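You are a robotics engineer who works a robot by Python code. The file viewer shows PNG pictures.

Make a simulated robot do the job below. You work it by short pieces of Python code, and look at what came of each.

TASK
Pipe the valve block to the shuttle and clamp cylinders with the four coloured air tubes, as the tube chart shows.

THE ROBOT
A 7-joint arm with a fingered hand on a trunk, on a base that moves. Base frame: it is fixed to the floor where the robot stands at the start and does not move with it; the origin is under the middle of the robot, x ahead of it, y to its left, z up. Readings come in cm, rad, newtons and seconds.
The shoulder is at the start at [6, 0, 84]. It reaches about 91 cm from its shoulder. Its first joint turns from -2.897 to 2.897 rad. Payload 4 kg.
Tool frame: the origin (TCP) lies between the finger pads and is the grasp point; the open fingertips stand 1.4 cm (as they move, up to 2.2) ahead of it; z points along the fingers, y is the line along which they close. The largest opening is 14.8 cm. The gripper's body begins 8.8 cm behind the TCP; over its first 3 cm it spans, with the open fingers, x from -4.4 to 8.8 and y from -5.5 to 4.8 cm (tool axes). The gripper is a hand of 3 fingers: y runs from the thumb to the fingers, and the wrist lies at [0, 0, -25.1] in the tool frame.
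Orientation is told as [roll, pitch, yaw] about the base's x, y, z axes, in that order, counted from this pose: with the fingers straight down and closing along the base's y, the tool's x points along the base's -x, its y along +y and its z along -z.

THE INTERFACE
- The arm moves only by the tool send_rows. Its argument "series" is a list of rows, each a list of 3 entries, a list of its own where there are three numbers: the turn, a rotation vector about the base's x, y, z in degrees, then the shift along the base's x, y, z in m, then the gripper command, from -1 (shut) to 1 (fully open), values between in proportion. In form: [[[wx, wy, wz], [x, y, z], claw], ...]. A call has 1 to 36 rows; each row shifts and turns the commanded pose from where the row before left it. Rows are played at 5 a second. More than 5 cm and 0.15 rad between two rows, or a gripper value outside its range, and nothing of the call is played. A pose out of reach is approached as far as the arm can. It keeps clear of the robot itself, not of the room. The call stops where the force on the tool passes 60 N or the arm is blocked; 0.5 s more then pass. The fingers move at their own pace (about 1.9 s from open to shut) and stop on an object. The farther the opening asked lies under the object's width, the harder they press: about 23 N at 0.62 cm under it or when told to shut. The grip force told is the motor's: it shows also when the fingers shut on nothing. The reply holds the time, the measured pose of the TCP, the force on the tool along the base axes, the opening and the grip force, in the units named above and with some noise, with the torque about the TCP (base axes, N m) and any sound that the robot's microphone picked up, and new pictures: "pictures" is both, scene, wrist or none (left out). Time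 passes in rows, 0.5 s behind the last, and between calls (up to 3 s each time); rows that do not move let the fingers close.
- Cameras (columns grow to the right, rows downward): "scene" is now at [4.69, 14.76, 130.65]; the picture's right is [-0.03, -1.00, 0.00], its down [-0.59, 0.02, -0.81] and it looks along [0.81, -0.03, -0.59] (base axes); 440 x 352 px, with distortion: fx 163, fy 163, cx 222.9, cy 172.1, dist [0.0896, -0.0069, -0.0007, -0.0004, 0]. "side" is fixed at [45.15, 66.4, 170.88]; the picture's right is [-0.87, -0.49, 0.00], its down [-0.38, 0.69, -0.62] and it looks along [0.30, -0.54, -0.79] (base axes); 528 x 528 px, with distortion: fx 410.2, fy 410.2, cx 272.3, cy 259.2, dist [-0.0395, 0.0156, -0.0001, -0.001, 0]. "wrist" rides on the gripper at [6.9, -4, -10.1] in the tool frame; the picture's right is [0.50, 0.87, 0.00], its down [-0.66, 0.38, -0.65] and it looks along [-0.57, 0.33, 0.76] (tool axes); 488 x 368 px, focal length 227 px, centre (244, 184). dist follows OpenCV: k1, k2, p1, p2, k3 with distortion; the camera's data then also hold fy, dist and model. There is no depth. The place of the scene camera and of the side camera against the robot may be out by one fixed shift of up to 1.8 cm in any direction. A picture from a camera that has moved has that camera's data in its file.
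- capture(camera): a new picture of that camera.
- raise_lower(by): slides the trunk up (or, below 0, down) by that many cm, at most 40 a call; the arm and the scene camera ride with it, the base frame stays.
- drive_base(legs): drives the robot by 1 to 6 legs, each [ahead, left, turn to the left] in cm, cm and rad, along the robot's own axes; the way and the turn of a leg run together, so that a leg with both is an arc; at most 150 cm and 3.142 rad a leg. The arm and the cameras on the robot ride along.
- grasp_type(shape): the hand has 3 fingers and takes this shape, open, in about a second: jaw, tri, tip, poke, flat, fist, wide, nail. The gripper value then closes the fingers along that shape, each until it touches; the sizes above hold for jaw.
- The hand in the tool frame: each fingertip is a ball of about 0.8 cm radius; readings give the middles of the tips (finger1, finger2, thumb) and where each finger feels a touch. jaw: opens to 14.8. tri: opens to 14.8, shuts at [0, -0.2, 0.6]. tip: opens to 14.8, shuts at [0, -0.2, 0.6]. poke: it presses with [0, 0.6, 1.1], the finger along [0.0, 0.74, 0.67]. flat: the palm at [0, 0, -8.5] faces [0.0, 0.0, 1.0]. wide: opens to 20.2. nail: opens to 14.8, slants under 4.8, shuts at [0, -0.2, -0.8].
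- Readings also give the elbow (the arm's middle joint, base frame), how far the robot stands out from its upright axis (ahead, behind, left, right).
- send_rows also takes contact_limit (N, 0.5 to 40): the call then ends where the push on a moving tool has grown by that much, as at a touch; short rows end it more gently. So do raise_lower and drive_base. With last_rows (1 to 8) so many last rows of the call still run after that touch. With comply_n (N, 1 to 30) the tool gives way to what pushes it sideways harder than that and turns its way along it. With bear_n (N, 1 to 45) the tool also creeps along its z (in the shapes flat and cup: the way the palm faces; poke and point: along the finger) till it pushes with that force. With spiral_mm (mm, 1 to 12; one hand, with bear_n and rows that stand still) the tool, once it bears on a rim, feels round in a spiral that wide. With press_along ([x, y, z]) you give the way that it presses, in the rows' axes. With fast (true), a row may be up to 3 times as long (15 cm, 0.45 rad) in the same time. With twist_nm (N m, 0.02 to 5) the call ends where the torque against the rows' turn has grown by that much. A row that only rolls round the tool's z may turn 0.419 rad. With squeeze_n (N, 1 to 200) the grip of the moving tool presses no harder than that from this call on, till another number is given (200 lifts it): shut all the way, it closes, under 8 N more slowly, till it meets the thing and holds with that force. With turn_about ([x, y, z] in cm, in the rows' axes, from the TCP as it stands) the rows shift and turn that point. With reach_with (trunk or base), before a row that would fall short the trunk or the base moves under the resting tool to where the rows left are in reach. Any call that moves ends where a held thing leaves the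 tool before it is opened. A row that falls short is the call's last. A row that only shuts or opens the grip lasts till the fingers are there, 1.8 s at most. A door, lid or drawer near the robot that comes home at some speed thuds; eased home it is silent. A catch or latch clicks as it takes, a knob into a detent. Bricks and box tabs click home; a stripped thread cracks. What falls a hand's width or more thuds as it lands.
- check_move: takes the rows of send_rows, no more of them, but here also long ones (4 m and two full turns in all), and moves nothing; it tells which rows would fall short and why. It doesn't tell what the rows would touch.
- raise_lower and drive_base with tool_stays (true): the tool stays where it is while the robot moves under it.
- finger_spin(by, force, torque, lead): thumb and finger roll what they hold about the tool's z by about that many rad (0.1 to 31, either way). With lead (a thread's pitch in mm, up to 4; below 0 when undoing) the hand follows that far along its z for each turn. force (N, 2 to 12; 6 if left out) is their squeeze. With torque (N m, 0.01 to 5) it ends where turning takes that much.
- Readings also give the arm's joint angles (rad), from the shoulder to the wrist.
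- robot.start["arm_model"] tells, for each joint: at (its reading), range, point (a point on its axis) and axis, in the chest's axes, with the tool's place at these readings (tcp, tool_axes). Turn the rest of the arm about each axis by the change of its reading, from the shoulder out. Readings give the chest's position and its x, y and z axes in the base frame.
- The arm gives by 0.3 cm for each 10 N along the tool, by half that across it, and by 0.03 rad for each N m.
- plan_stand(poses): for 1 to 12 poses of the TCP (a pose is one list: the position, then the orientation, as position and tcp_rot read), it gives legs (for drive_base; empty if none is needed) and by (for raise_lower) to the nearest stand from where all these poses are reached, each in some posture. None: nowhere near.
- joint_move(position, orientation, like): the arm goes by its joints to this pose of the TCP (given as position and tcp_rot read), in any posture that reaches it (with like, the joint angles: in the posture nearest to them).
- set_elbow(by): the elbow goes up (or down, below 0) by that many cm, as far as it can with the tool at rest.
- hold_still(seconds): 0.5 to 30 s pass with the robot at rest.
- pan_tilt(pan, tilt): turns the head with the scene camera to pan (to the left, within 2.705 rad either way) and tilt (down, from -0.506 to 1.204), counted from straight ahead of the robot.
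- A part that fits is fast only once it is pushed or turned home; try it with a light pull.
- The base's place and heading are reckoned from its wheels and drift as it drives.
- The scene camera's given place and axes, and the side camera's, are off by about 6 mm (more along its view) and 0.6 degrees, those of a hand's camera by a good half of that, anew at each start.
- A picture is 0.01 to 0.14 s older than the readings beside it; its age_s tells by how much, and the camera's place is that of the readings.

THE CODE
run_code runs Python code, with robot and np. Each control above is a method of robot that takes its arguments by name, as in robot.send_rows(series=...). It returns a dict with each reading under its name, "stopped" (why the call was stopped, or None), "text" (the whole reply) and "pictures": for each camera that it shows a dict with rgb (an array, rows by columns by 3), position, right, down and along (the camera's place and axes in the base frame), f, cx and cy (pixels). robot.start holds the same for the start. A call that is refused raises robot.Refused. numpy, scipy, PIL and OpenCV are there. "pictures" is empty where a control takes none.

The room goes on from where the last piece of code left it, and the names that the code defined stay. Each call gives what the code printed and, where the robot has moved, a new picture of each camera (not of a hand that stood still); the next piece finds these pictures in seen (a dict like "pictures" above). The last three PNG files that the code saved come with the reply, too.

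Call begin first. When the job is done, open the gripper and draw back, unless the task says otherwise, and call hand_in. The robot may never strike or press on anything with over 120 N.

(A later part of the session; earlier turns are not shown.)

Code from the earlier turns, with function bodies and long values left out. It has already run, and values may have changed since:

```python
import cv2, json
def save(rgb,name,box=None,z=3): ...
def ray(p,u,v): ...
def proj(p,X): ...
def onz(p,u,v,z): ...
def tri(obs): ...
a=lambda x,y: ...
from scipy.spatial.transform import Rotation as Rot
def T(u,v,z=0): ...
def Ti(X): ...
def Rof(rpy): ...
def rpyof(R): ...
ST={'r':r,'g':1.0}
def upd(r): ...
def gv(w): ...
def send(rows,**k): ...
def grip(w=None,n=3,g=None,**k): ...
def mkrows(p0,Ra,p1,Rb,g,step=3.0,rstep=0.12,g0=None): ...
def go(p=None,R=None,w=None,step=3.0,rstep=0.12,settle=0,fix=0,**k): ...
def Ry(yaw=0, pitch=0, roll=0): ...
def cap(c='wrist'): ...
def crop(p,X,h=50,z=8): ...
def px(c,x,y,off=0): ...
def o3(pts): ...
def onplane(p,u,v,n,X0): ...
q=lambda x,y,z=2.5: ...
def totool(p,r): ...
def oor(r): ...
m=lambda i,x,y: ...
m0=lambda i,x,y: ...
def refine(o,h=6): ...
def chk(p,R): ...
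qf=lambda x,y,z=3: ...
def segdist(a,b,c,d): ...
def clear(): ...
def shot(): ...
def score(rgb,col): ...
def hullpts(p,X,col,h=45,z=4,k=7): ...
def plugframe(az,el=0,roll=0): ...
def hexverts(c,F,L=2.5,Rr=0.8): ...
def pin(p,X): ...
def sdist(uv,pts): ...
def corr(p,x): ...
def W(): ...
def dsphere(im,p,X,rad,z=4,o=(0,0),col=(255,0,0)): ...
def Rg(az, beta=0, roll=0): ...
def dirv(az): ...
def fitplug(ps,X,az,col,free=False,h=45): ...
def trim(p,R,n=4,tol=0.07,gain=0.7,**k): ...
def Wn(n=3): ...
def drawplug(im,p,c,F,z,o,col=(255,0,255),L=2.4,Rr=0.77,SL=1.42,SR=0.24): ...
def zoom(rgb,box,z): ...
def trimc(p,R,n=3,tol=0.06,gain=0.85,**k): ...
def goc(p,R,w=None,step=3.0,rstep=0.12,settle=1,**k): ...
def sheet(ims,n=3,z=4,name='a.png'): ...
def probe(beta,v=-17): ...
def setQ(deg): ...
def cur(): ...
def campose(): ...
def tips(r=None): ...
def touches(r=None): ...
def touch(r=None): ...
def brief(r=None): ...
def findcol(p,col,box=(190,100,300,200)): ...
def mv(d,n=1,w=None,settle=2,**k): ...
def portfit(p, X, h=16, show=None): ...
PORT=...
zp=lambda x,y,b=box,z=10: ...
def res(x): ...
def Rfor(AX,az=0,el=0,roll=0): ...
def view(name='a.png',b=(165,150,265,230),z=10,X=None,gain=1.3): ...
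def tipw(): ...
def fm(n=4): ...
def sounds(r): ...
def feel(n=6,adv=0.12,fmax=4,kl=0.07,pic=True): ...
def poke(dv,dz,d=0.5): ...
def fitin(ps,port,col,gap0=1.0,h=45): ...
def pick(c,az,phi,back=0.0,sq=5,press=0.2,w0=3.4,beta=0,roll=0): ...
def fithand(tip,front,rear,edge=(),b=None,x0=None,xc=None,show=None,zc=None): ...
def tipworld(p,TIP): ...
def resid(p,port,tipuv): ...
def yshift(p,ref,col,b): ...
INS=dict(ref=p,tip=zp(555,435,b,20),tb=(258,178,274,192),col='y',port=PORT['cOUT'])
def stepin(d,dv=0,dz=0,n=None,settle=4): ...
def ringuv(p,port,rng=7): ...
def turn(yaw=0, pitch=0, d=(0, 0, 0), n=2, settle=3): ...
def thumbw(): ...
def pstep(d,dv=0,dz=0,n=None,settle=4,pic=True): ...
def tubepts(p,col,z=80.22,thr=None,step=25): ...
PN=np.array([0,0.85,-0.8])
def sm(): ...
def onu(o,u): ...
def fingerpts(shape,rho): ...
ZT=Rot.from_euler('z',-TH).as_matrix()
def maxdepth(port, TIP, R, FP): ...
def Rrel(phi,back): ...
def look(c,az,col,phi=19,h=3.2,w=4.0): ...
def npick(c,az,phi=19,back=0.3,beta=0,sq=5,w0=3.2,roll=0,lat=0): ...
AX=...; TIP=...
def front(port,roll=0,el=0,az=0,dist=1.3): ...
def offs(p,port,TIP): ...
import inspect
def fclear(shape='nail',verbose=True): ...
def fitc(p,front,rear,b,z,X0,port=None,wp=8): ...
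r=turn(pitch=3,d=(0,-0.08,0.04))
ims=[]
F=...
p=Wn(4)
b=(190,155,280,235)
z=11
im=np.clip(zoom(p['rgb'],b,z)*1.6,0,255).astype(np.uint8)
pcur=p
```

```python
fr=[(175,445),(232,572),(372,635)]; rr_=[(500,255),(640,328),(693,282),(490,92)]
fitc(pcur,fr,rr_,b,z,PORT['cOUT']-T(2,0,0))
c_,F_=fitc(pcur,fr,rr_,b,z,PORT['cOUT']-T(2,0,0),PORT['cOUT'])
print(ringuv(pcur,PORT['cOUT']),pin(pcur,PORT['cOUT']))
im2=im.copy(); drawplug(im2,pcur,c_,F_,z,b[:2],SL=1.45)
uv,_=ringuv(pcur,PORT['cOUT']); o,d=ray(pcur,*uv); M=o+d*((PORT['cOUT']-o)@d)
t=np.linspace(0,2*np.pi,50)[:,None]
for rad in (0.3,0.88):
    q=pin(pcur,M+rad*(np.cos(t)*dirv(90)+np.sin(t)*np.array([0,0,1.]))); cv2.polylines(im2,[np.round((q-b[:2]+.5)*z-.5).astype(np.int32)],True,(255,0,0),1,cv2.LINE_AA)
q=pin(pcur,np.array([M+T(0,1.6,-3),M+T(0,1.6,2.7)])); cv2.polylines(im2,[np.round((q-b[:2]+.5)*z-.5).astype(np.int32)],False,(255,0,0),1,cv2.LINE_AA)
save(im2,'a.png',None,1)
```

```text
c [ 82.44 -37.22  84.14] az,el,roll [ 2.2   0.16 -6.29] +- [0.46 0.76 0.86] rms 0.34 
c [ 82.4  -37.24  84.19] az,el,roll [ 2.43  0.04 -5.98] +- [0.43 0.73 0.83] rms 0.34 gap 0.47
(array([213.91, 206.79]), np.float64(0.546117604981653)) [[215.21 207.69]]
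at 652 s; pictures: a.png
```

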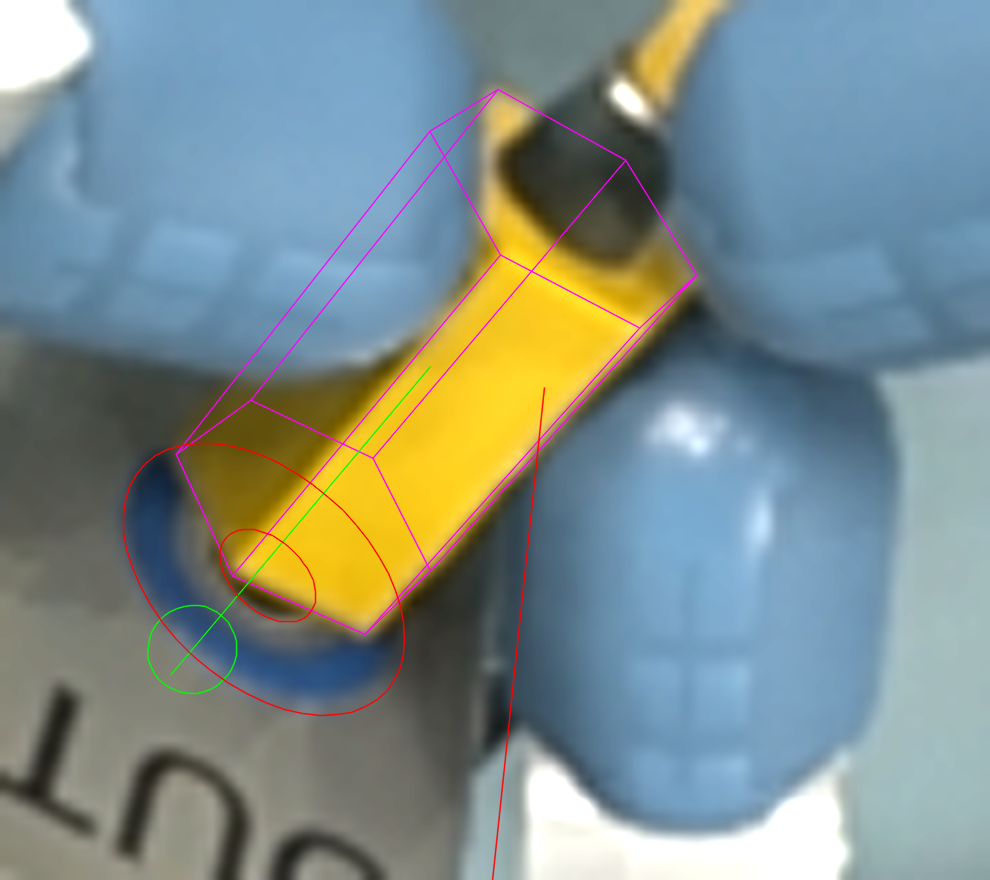

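```python
TIPB=TIP-AX*1.2
r=turn(yaw=-2.5); print(Ti(r['mean force']), r['wrist_torque'],sounds(r))
ims=[]
F=stepin(0,n=1)
for i in range(7):
    F=stepin(0.1,np.clip((F[1]+0.7)*0.03,-.06,.06),np.clip(F[2]*0.03,-.06,.06))
    if abs(F[0])>20 or sounds(ST['r']): break
sheet(ims,4,1); brief(); touch()
```

```text
[-14.23  -2.21   0.17] [0.01, -0.02, -0.06] []
step 0.00 0.00 0.00 F [-13.61  -1.53   1.03] w 1.0 ff 11.9 slip [ 6.   -0.38] a,b [ 0.65 -0.25] q 0.53 [] T xxx
step 0.10 -0.02 0.03 F [-9.83 -1.64 -0.18] w 1.02 ff 11.4 slip [ 6.   -1.12] a,b [ 0.88 -0.26] q 0.33 ['heard: snap'] T xxx
uvz [ 81.74 -36.69  83.73] F [-9.83 -1.64 -0.18] w 1.02 ff 11.4 clr 12.1 ['heard: snap']
   tips [[-0.06, -1.29, -0.88], [1.13, -0.05, -0.91], [-1.33, 0.72, -0.81]] touch [[-0.52, -0.9, -0.1], [0.58, 0.12, -0.2], [-0.82, 0.59, -0.45]]
at 656 s; pictures: scene, wrist, side, a.png
```

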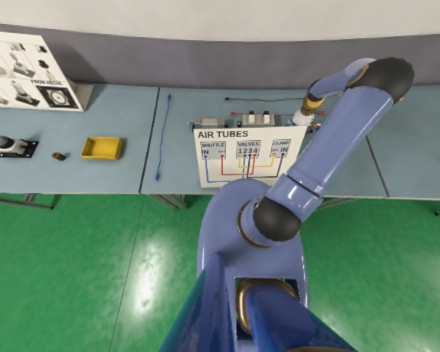

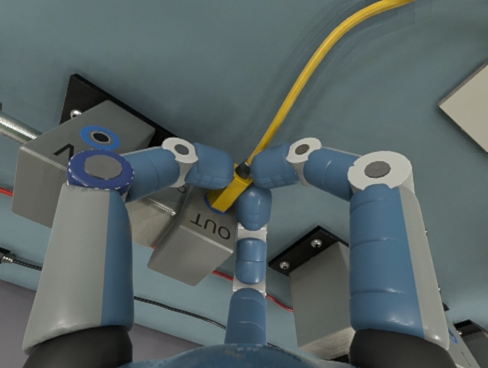

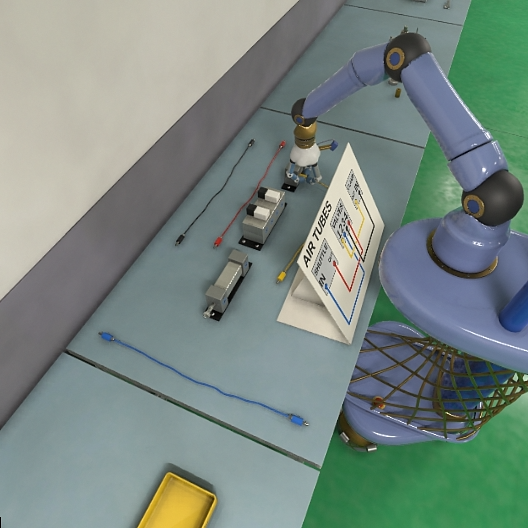

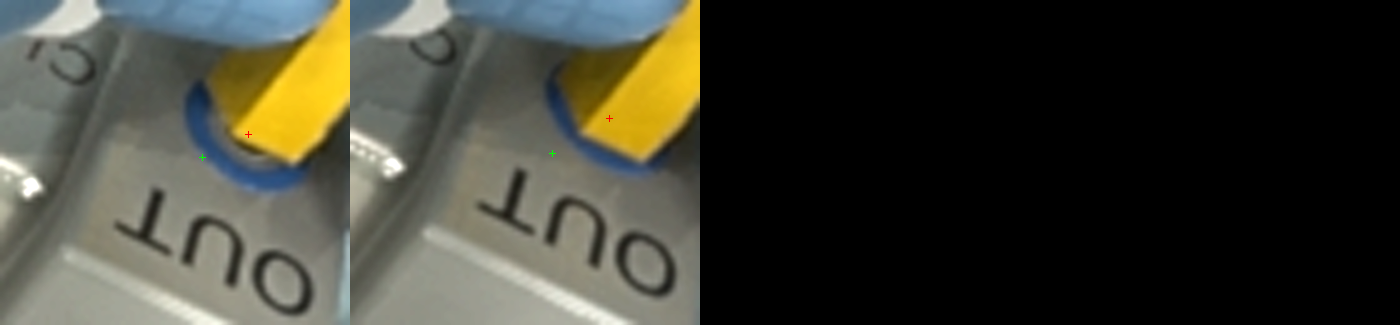

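```python
ims=[]
F=stepin(0.1)
F=stepin(-0.3,n=2)
for i in range(6):
    F=stepin(-0.12)
    if F[0]>3.5: break
sheet(ims,4,1); brief(); touch()
p=Wn(4); b=(190,155,280,235); z=11
im=np.clip(zoom(p['rgb'],b,z)*1.6,0,255).astype(np.uint8); save(im,'b.png',None,1); pcur=p
```

```text
step 0.10 0.00 0.00 F [-10.1   -1.42   0.32] w 1.02 ff 12.2 slip [ 6.   -1.12] a,b [ 0.91 -0.32] q 0.18 [] T xxx
step -0.30 0.00 0.00 F [-4.59 -1.39 -0.1 ] w 0.96 ff 12.3 slip [ 6.   -1.12] a,b [ 0.94 -0.18] q 0.15 [] T xxx
step -0.12 0.00 0.00 F [-2.09 -2.14 -0.46] w 0.96 ff 12.3 slip [ 6.   -1.12] a,b [ 0.9  -0.19] q 0.14 [] T xxx
step -0.12 0.00 0.00 F [ 0.49 -0.96  0.4 ] w 0.95 ff 8.3 slip [ 6.  -0.5] a,b [ 0.87 -0.14] q 0.17 [] T xxx
step -0.12 0.00 0.00 F [1.96 0.06 0.95] w 0.97 ff 12.2 slip [5.75 0.12] a,b [ 0.85 -0.16] q 0.17 [] T xxx
step -0.12 0.00 0.00 F [ 4.23 -1.1   0.57] w 0.96 ff 12.2 slip [4.62 0.5 ] a,b [ 0.87 -0.12] q 0.19 [] T xxx
uvz [ 81.57 -36.69  83.82] F [ 4.23 -1.1   0.57] w 0.96 ff 12.2 clr 12.0 []
   tips [[0.05, -1.11, -0.74], [1.24, 0.14, -0.8], [-1.31, 0.79, -0.8]] touch [[-0.3, -0.68, -0.21], [0.59, 0.2, -0.2], [-0.78, 0.74, -0.47]]
at 662 s; pictures: scene, wrist, side, a.png, b.png
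```

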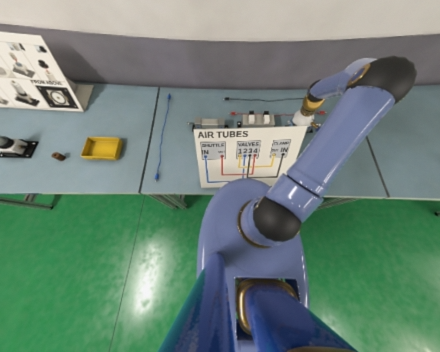

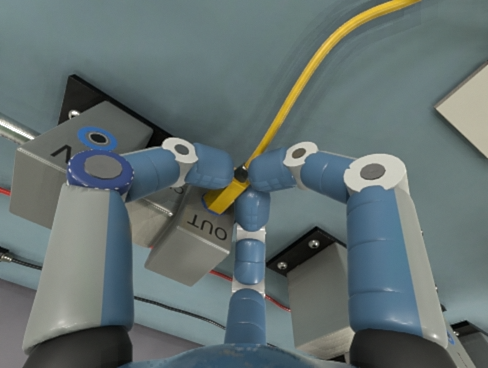

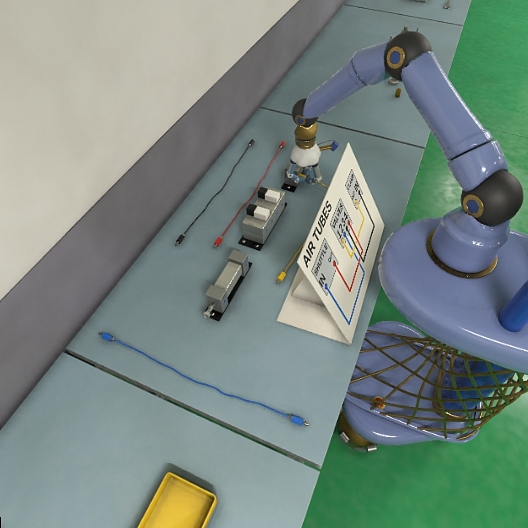

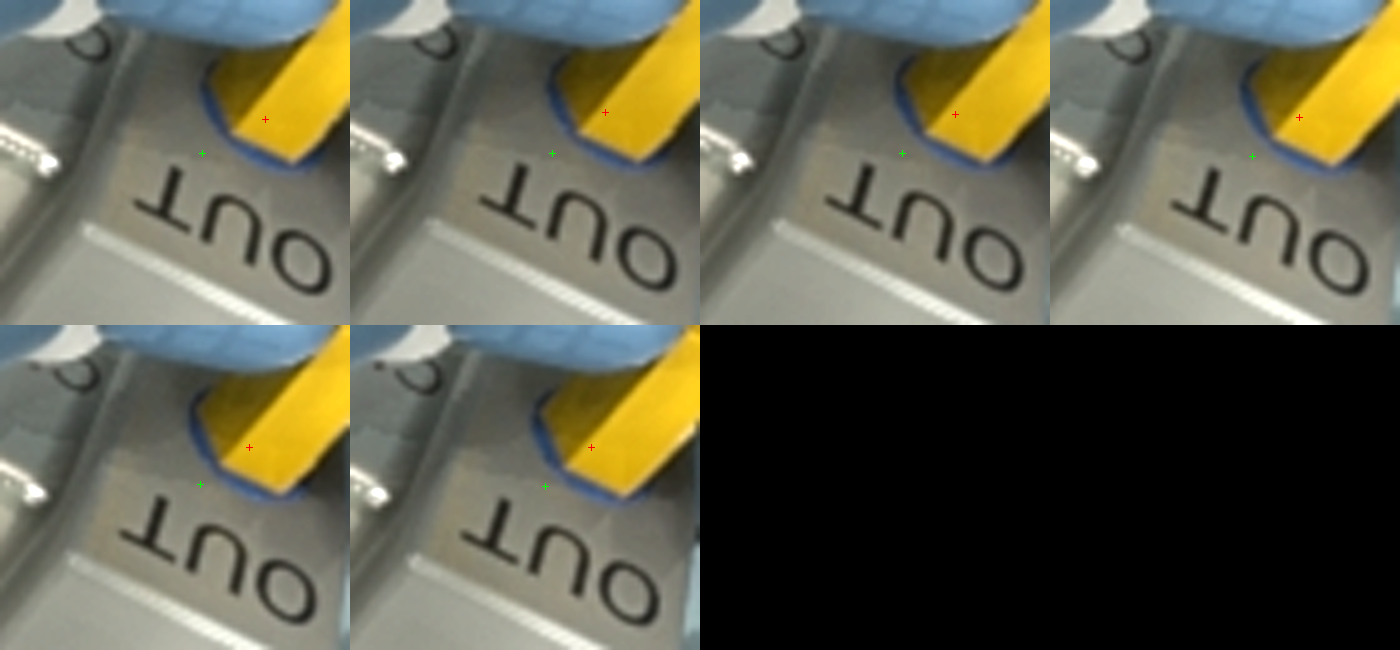

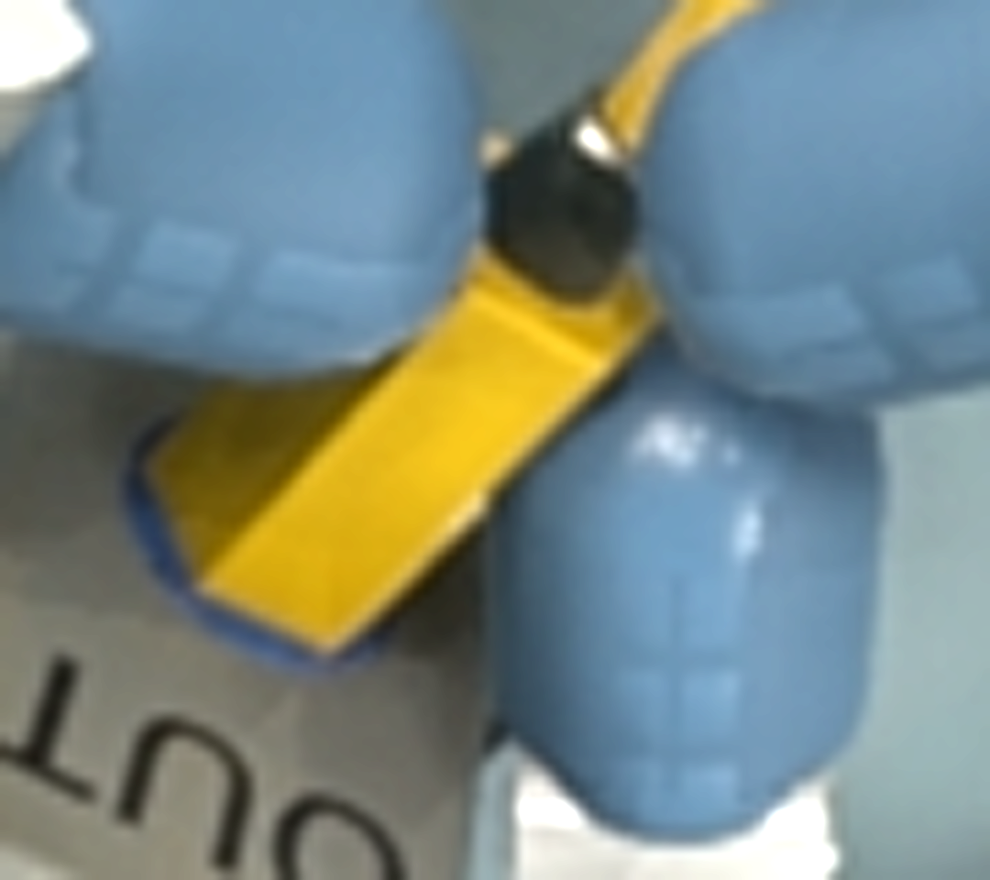

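```python
mv(T(0.2,0,0),1); brief()
r=grip(2.2,n=4); brief(); r=grip(3.0,n=3); brief(); touch()
r=mv(T(-0.6,0.3,0.3),3,contact_limit=3); brief()
r=mv(T(-0.8,0,3.5),8,contact_limit=3); brief()
r=mv(T(-1,0,3),4,contact_limit=4); brief()
p=Wn(2); save(p['rgb'],'a.png',None,2)
s=cap('side'); save(s['rgb'],'b.png',(170,110,400,350),4)
```

```text
uvz [ 81.58 -36.7   83.82] F [ 1.18 -0.8   0.65] w 0.97 ff 8.4 clr 12.0 []
uvz [ 81.61 -36.62  83.74] F [-1.2   0.77  0.47] w 2.21 ff 0.1 clr 12.0 []
uvz [ 81.48 -36.54  83.77] F [-4.    2.1   0.05] w 3.11 ff 0.1 clr 12.0 []
   tips [[-0.05, -2.23, -0.76], [2.16, 1.2, -0.81], [-1.97, 1.14, -0.88]] touch [None, [2.06, 1.86, -0.96], None]
uvz [ 81.13 -36.48  84.02] F [-0.23  0.44 -0.17] w 3.0 ff 0.0 clr 11.9 []
uvz [ 80.18 -36.45  87.58] F [ 0.13 -0.42  0.23] w 3.0 ff 0.1 clr 13.3 []
uvz [ 79.21 -36.48  90.58] F [-0.36  0.17 -0.26] w 3.0 ff 0.0 clr 12.4 []
at 672 s; pictures: scene, wrist, side, a.png, b.png
```

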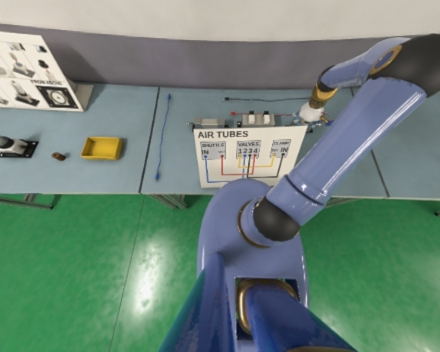

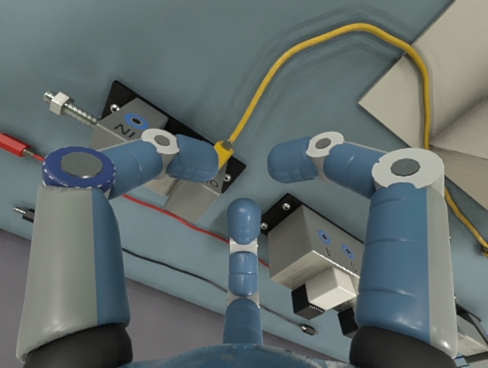

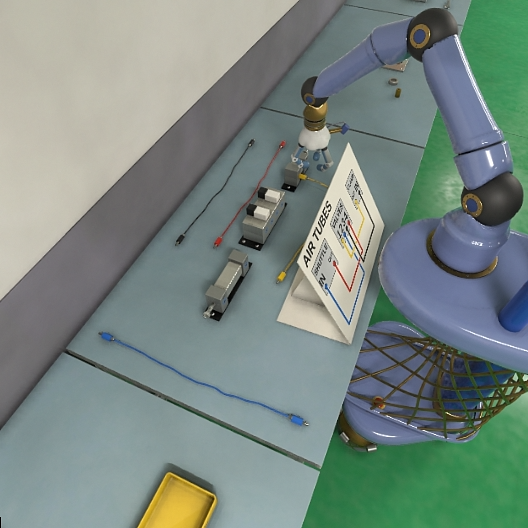

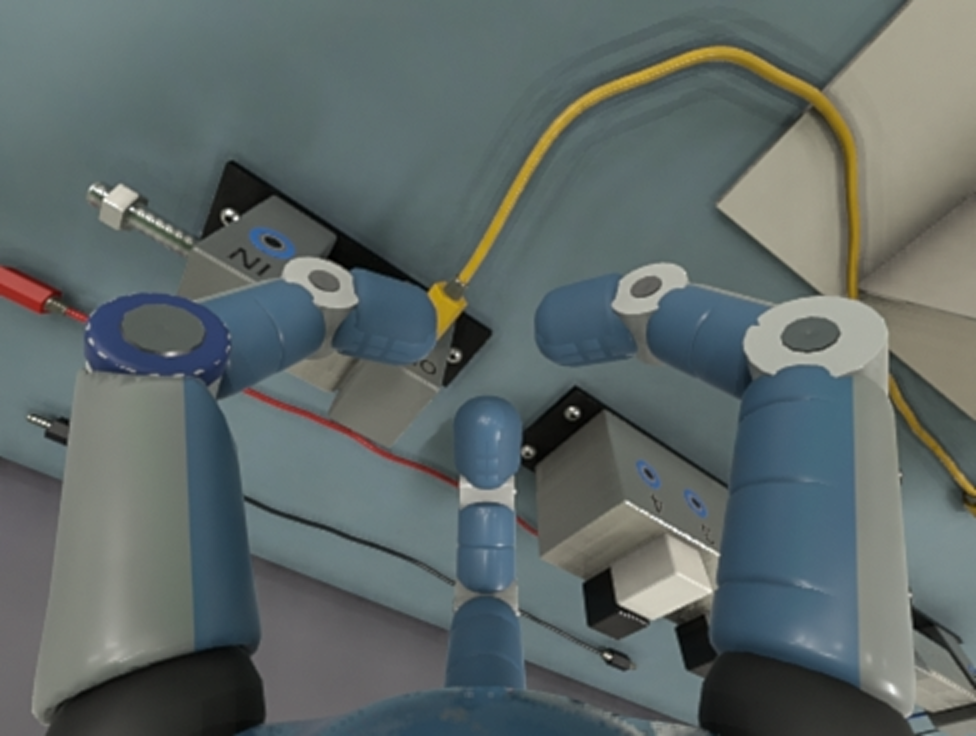

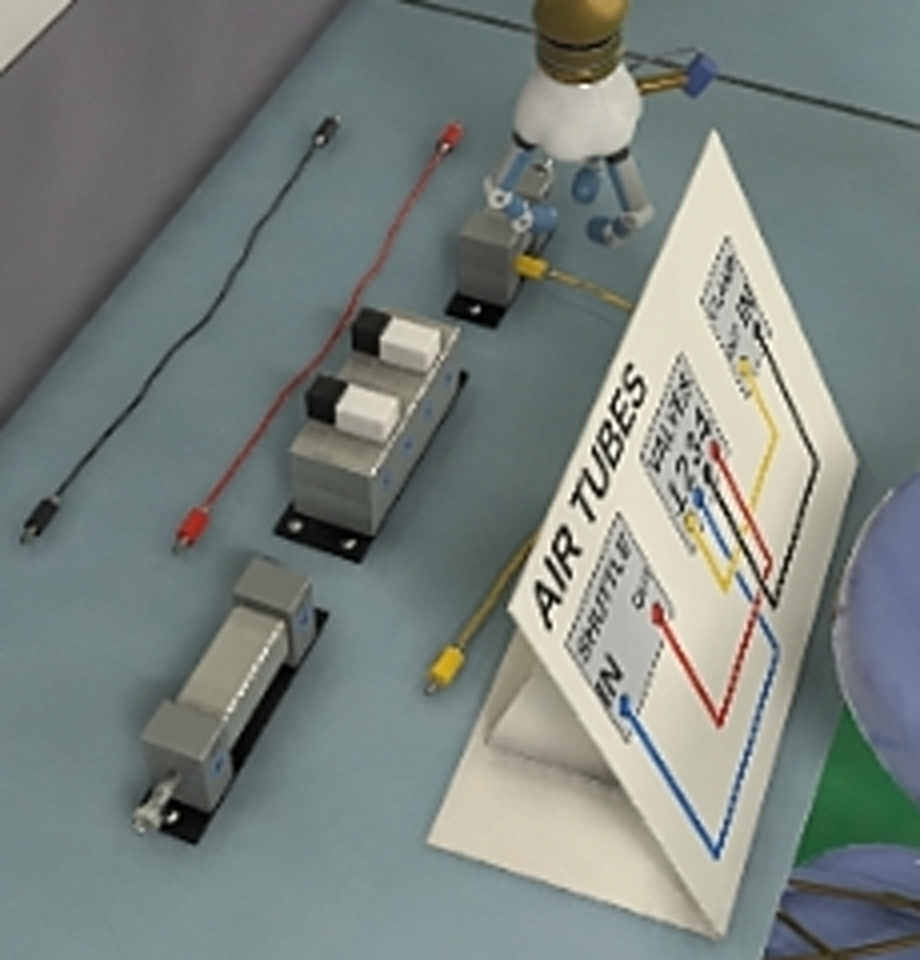

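```python
DONE={'cOUT':'y'}
def nomgrip(phi,s,side,rho=1.48,lat=1.45):
    # side=+1: leading finger left (+x), nose yawed to +x by phi
    a=np.radians(phi)*side; AXn=np.array([np.sin(a),np.cos(a),0]); left=np.array([np.cos(a),-np.sin(a),0])
    ball=np.array([side*rho*np.cos(np.radians(30)),rho*0.5,-0.82])
    TIPn=ball+s*AXn-side*lat*left; TIPn[2]=-0.51
    return TIPn,AXn
def nbclear(port,TIPn,R,FP,dv,depth):
    # clearance of the fingers to a neighbour plug dv to the left (body, cone, tube)
    out=9
    for dd in np.linspace(-0.5,depth,4):
        X=(FP[:,:3]-TIPn)@(ZT@R).T+[dd,0,0]
        for u_ in np.linspace(0,-8,33):
            rad=0.75 if u_>-2.4 else 0.45 if u_>-3.2 else 0.25
            zz=0 if u_>-3.2 else -(-u_-3.2)*0.15
            out=min(out,(np.linalg.norm(X-[u_,dv,zz],axis=1)-FP[:,3]-rad).min())
    return out
FP=fingerpts('nail',[1.48]*3)
for name in ('v1','v2','v3','v4'):
    for side in (1,-1):
        for phi in (19,12):
            TIPn,AXn=nomgrip(phi,3.5,side); row=[]
            for roll in (-30,-20,-10,0,10,20,30):
                R=Rfor(AXn,0,0,roll); d=maxdepth(PORT[name],TIPn,R,FP)
                row.append('%5.2f(%4.1f,%4.1f)'%(d,nbclear(PORT[name],TIPn,R,FP,3.85,max(d,0)),nbclear(PORT[name],TIPn,R,FP,-3.85,max(d,0))))
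            print(name,'L' if side>0 else 'R',phi,' '.join(row))
```

```text
v1 L 19  0.91(-1.6, 1.3)  0.93(-1.2, 0.7)  0.86(-0.8, 0.2)  0.62(-0.4,-0.2)  0.19( 0.2,-0.4)  0.27( 0.7,-0.9)  0.46( 1.2,-1.0)
v1 L 12  1.18(-1.4, 1.1)  1.24(-1.4, 0.6)  1.22(-0.9, 0.0)  1.10(-0.5,-0.5)  0.67( 0.1,-0.9)  0.57( 0.6,-1.2)  0.74( 1.1,-1.3)
v1 R 19 -0.33(-1.0, 1.2) -0.34(-0.9, 0.7) -0.33(-0.4, 0.2) -0.31( 0.1,-0.4) -0.68( 0.6,-0.8) -0.69( 1.1,-1.2) -0.69( 1.6,-1.6)
v1 R 12  0.06(-1.0, 1.1)  0.02(-1.1, 0.6)  0.15(-0.7, 0.1)  0.03(-0.2,-0.5) -0.33( 0.4,-0.9) -0.33( 0.9,-1.4) -0.33( 1.4,-1.4)
v2 L 19 -0.69(-1.6, 1.6) -0.69(-1.2, 1.1) -0.68(-0.8, 0.6) -0.31(-0.4, 0.1) -0.31( 0.2,-0.4) -0.34( 0.7,-0.9) -0.33( 1.2,-1.0)
v2 L 12 -0.33(-1.4, 1.4) -0.33(-1.4, 0.9) -0.33(-0.9, 0.4)  0.03(-0.5,-0.2)  0.19( 0.1,-0.7)  0.02( 0.6,-1.1)  0.06( 1.1,-1.0)
v2 R 19  0.46(-1.0, 1.2)  0.27(-0.9, 0.7)  0.01(-0.4, 0.2) -0.32( 0.1,-0.4) -0.68( 0.6,-0.8) -0.69( 1.1,-1.2) -0.69( 1.6,-1.6)
v2 R 12  0.74(-1.3, 1.1)  0.56(-1.2, 0.6)  0.17(-0.7, 0.1)  0.02(-0.2,-0.5) -0.33( 0.4,-0.9) -0.33( 0.9,-1.4) -0.33( 1.4,-1.4)
v3 L 19 -0.69(-1.6, 1.6) -0.69(-1.2, 1.1) -0.68(-0.8, 0.6) -0.32(-0.4, 0.1)  0.01( 0.2,-0.4)  0.27( 0.7,-0.9)  0.46( 1.2,-1.0)
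v3 L 12 -0.33(-1.4, 1.4) -0.33(-1.4, 0.9) -0.33(-0.9, 0.4)  0.02(-0.5,-0.2)  0.18( 0.1,-0.7)  0.56( 0.6,-1.2)  0.74( 1.1,-1.3)
v3 R 19 -0.33(-1.0, 1.2) -0.34(-0.9, 0.7) -0.30(-0.4, 0.2) -0.31( 0.1,-0.4) -0.68( 0.6,-0.8) -0.69( 1.1,-1.2) -0.69( 1.6,-1.6)
v3 R 12  0.06(-1.0, 1.1)  0.02(-1.1, 0.6)  0.20(-0.7, 0.1)  0.03(-0.2,-0.5) -0.33( 0.4,-0.9) -0.33( 0.9,-1.4) -0.33( 1.4,-1.4)
v4 L 19 -0.69(-1.6, 1.6) -0.69(-1.2, 1.1) -0.68(-0.8, 0.6) -0.31(-0.4, 0.1) -0.33( 0.2,-0.4) -0.34( 0.7,-0.9) -0.33( 1.2,-1.0)
v4 L 12 -0.33(-1.4, 1.4) -0.33(-1.4, 0.9) -0.33(-0.9, 0.4)  0.03(-0.5,-0.2)  0.14( 0.1,-0.7)  0.02( 0.6,-1.1)  0.06( 1.1,-1.0)
v4 R 19  0.46(-1.0, 1.2)  0.27(-0.9, 0.7)  0.25(-0.4, 0.2)  0.75(-0.2,-0.4)  0.97( 0.2,-0.8)  1.00( 0.7,-1.2)  0.96( 1.2,-1.6)
v4 R 12  0.74(-1.3, 1.1)  0.58(-1.2, 0.6)  0.82(-0.9, 0.1)  1.21(-0.5,-0.5)  1.32( 0.0,-0.9)  1.34( 0.6,-1.4)  1.26( 1.1,-1.4)
at 672 s; pictures: none, as the robot has not moved
```

```python
FP=fingerpts('nail',[1.6]*3)
for name,side,sg in (('v2',-1,-1),('v3',1,1)):
    for phi in (25,19,14):
        TIPn,AXn=nomgrip(phi,3.5,side,rho=1.6); row=[]
        for roll in (20,25,30,35,40,45,50,55,60):
            R=Rfor(AXn,0,0,sg*roll); d=maxdepth(PORT[name],TIPn,R,FP)
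            X=(FP[:,:3]-TIPn)@(ZT@R).T+Ti(PORT[name])
            row.append('%d:%5.2f(%.1f)'%(roll,d,(X[:,2]-FP[:,3]).min()-80))
        print(name,'L' if side>0 else 'R',phi,' '.join(row))
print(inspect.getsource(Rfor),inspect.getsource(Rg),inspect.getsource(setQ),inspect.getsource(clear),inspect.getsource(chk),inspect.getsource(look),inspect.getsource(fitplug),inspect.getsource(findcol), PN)
```

```text
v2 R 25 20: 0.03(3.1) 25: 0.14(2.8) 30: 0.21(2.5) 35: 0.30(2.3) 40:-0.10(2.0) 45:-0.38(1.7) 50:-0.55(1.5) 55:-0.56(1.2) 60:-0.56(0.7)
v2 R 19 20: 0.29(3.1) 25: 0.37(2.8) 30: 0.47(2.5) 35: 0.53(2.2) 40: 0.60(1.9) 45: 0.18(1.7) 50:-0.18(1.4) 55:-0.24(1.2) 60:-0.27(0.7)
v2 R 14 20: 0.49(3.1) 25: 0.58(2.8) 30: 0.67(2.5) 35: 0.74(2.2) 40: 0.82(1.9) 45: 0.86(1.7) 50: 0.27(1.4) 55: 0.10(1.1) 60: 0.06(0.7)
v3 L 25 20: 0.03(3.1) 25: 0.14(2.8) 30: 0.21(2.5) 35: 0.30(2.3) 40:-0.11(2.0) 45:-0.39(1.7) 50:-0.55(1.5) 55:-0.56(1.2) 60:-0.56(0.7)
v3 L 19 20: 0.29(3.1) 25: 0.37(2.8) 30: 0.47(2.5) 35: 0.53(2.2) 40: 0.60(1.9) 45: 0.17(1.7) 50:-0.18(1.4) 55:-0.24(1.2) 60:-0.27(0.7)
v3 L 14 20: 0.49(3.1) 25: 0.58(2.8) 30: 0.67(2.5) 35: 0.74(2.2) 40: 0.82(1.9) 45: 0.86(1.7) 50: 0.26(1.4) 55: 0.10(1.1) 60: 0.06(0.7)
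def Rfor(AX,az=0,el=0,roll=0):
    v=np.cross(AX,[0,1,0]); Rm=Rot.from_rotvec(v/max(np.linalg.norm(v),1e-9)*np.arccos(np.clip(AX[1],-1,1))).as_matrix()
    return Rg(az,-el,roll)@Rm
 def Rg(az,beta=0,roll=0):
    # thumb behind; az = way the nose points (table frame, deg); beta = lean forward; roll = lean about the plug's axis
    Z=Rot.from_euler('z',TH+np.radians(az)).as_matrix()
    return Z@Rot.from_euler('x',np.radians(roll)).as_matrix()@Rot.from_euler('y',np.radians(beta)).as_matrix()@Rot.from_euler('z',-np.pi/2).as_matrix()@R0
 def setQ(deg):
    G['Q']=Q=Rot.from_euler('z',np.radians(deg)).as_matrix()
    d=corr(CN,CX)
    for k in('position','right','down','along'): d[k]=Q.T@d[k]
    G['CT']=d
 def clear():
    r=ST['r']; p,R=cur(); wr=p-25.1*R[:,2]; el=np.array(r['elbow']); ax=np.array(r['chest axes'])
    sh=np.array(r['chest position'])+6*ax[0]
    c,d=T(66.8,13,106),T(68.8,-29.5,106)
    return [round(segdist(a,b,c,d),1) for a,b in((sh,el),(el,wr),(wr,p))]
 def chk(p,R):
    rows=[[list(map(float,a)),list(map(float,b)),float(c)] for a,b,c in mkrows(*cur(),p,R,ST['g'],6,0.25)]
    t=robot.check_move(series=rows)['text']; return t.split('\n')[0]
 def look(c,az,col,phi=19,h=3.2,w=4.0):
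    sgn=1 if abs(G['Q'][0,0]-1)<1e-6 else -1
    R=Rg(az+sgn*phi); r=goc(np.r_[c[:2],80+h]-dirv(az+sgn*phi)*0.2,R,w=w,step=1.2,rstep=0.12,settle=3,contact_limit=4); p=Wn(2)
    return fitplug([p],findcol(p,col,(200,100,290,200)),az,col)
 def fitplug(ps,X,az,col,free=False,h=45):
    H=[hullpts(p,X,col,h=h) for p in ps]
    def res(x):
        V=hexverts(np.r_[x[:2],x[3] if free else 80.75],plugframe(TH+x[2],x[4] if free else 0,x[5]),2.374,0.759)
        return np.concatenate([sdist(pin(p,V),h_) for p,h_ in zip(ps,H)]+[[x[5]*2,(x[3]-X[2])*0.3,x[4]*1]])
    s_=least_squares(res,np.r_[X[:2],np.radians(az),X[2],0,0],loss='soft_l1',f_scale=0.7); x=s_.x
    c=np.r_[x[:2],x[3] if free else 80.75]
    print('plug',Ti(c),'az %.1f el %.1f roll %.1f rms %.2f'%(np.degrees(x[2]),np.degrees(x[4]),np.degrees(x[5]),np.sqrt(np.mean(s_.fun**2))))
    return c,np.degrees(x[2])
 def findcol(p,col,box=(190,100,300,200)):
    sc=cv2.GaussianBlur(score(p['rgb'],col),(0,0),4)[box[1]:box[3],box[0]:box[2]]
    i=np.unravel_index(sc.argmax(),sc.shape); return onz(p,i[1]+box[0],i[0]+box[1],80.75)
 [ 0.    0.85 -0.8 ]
at 672 s; pictures: none, as the robot has not moved
```

```python
r=goc(T(79,-36,93),Rg(15),step=1.5,rstep=0.12,contact_limit=5); brief()
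r=goc(T(78,-15,93),Rg(50),step=2.5,rstep=0.12); brief(); print(clear())
r=goc(T(77.5,-1,90),Rg(65),w=4.0,step=2.5,rstep=0.12,settle=3); brief(); print(clear())
p=Wn(2); save(p['rgb'],'a.png',None,2)
X=findcol(p,'y',(150,60,340,230)); print(Ti(X))
```

```text
uvz [ 79.   -36.07  93.13] F [-0.53 -1.15  0.9 ] w 3.0 ff 0.1 clr 12.1 []
uvz [ 77.93 -14.94  92.89] F [-0.21 -0.08  0.  ] w 3.0 ff 0.1 clr 9.8 []
[np.float64(31.2), np.float64(15.5), np.float64(9.8)]
uvz [77.56 -0.9  90.17] F [ 0.06  0.31 -0.16] w 3.87 ff 0.0 clr 10.0 []
[np.float64(28.7), np.float64(13.6), np.float64(10.0)]
[74.82 -0.22 80.75]
at 677 s; pictures: scene, wrist, side, a.png
```

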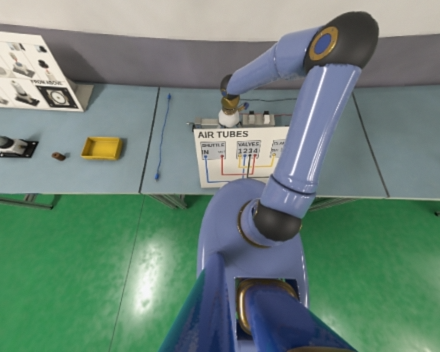

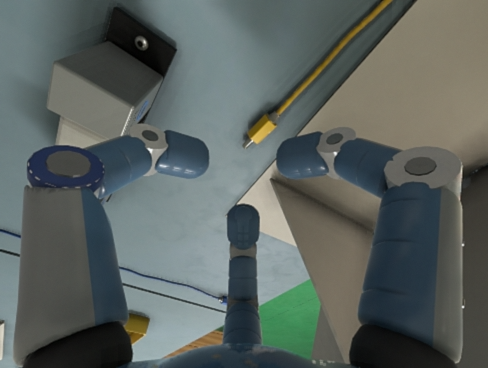

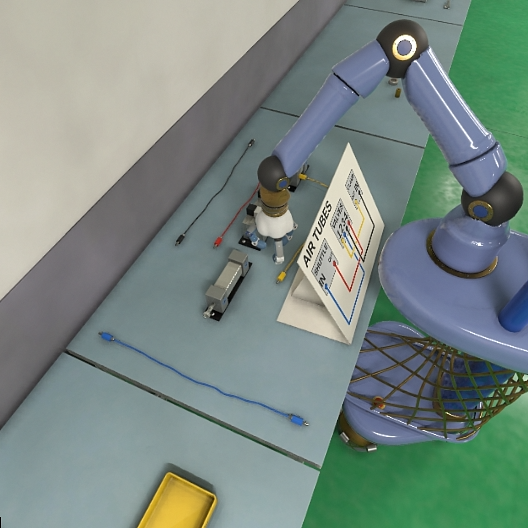

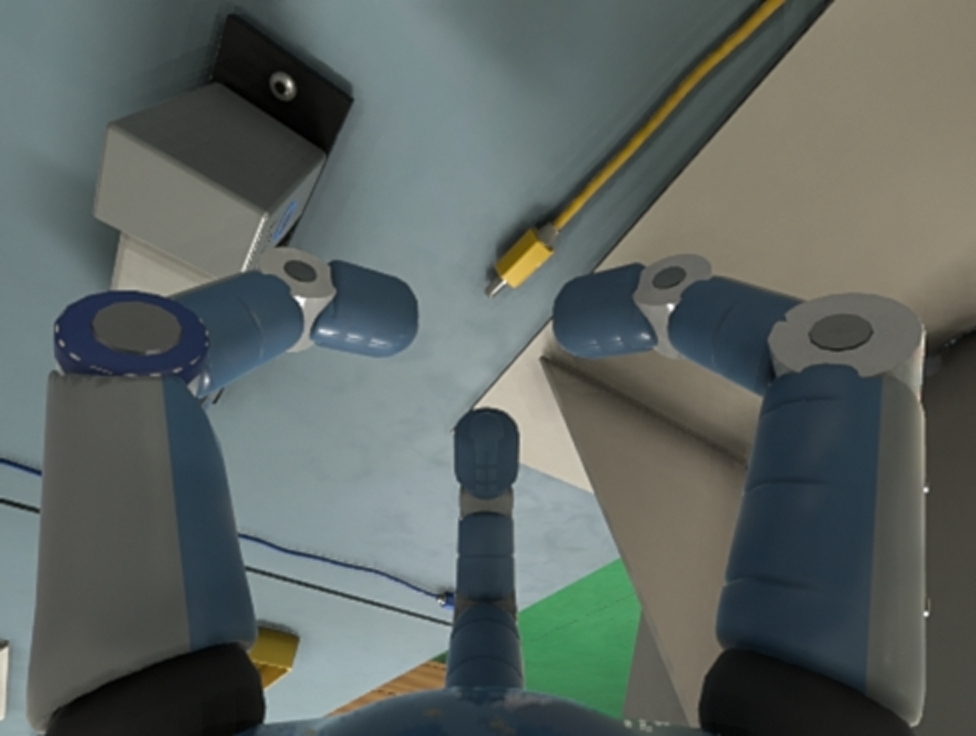

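```python
c,az=fitplug([p],X,80,'y')
r=goc(np.r_[c[:2],85]+T(0.6,-0.5,0),Rg(az,0,4)@Rot.from_euler('z',np.radians(18)).as_matrix(),w=3.4,step=1.0,settle=3,contact_limit=4); brief(); print(clear())
p=Wn(2); c,az=fitplug([p],findcol(p,'y',(200,100,290,200)),az,'y'); save(p['rgb'],'a.png',None,2)
```

```text
plug [74.92 -0.11 80.75] az 83.3 el 0.0 roll -0.5 rms 0.56
uvz [75.65 -0.71 84.97] F [-0.01 -0.04  0.  ] w 3.25 ff 0.0 clr 9.7 []
[np.float64(26.1), np.float64(10.5), np.float64(9.7)]
plug [75.04 -0.15 80.75] az 84.7 el 0.0 roll 1.7 rms 0.47
at 680 s; pictures: scene, wrist, side, a.png
```

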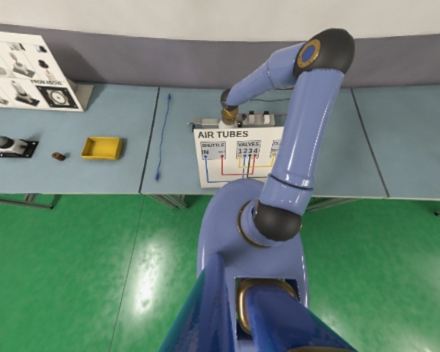

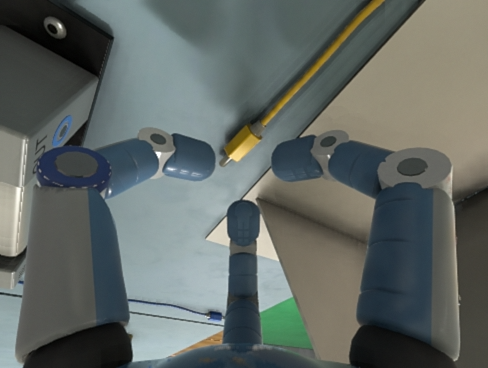

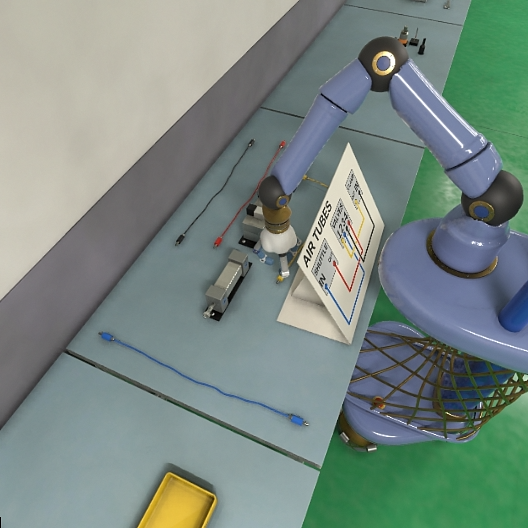

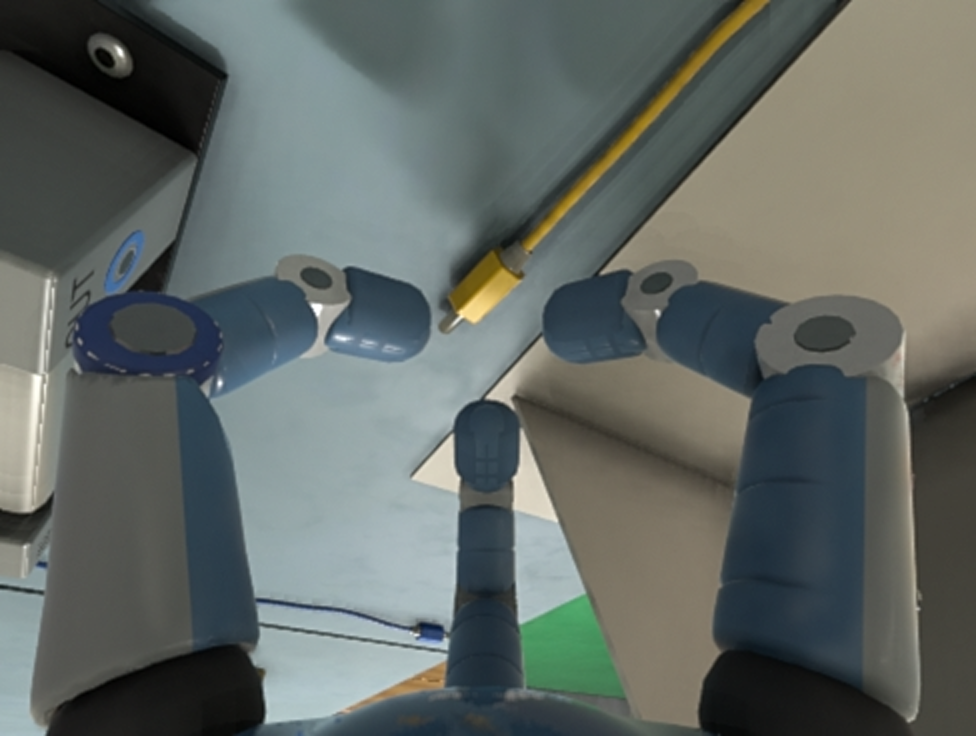

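```python
INS['col']='y'
ims=npick(c,az,phi=17,back=1.0,roll=1.5,lat=0.05)
r=mv([0,0,0.8],2); ims.append(sm()); r=mv([0,0,2.0],3,settle=3); brief(); touch(); ims.append(sm())
sheet(ims,3,3)
box=(180,145,280,225); p,im=view('b.png',box,10,gain=1.5); print(clear())
```

```text
uvz [74.77 -2.07 80.31] F [ 0.09 -0.18 -0.06] w 3.25 ff 0.1 clr 6.8 []
plug [74.98 -0.19 80.75] az 84.6 el 0.0 roll 9.1 rms 0.47
   err [-0.18  0.01  0.  ]
uvz [74.61 -2.05 79.98] F [-0.32 -0.17  1.6 ] w 3.28 ff 0.2 clr 6.6 ['stopped in row 6: the force on the tool changed by as much as was aske']
   tips [[-0.01, -2.36, -0.79], [2.13, 1.24, -0.8], [-2.13, 1.21, -0.77]] touch [None, None, [-2.09, 1.2, -0.12]]
uvz [74.62 -2.03 80.03] F [ 0.53 -0.1   1.81] w 1.6 ff 5.1 clr 6.6 []
   tips [[0.06, -1.2, -0.95], [1.29, 0.64, -0.92], [-1.4, 0.77, -0.93]] touch [None, [0.79, 0.86, -0.6], [-0.85, 1.0, -0.65]]
uvz [74.72 -1.89 82.63] F [ 0.01 -0.02 -0.14] w 1.04 ff 5.5 clr 7.7 []
   tips [[0.12, -0.89, -1.13], [1.17, 0.46, -0.75], [-1.21, 0.68, -0.88]] touch [None, [0.6, 0.6, -0.4], [-0.51, 0.8, -0.47]]
[np.float64(26.0), np.float64(7.7), np.float64(7.7)]
at 692 s; pictures: scene, wrist, side, a.png, b.png
```

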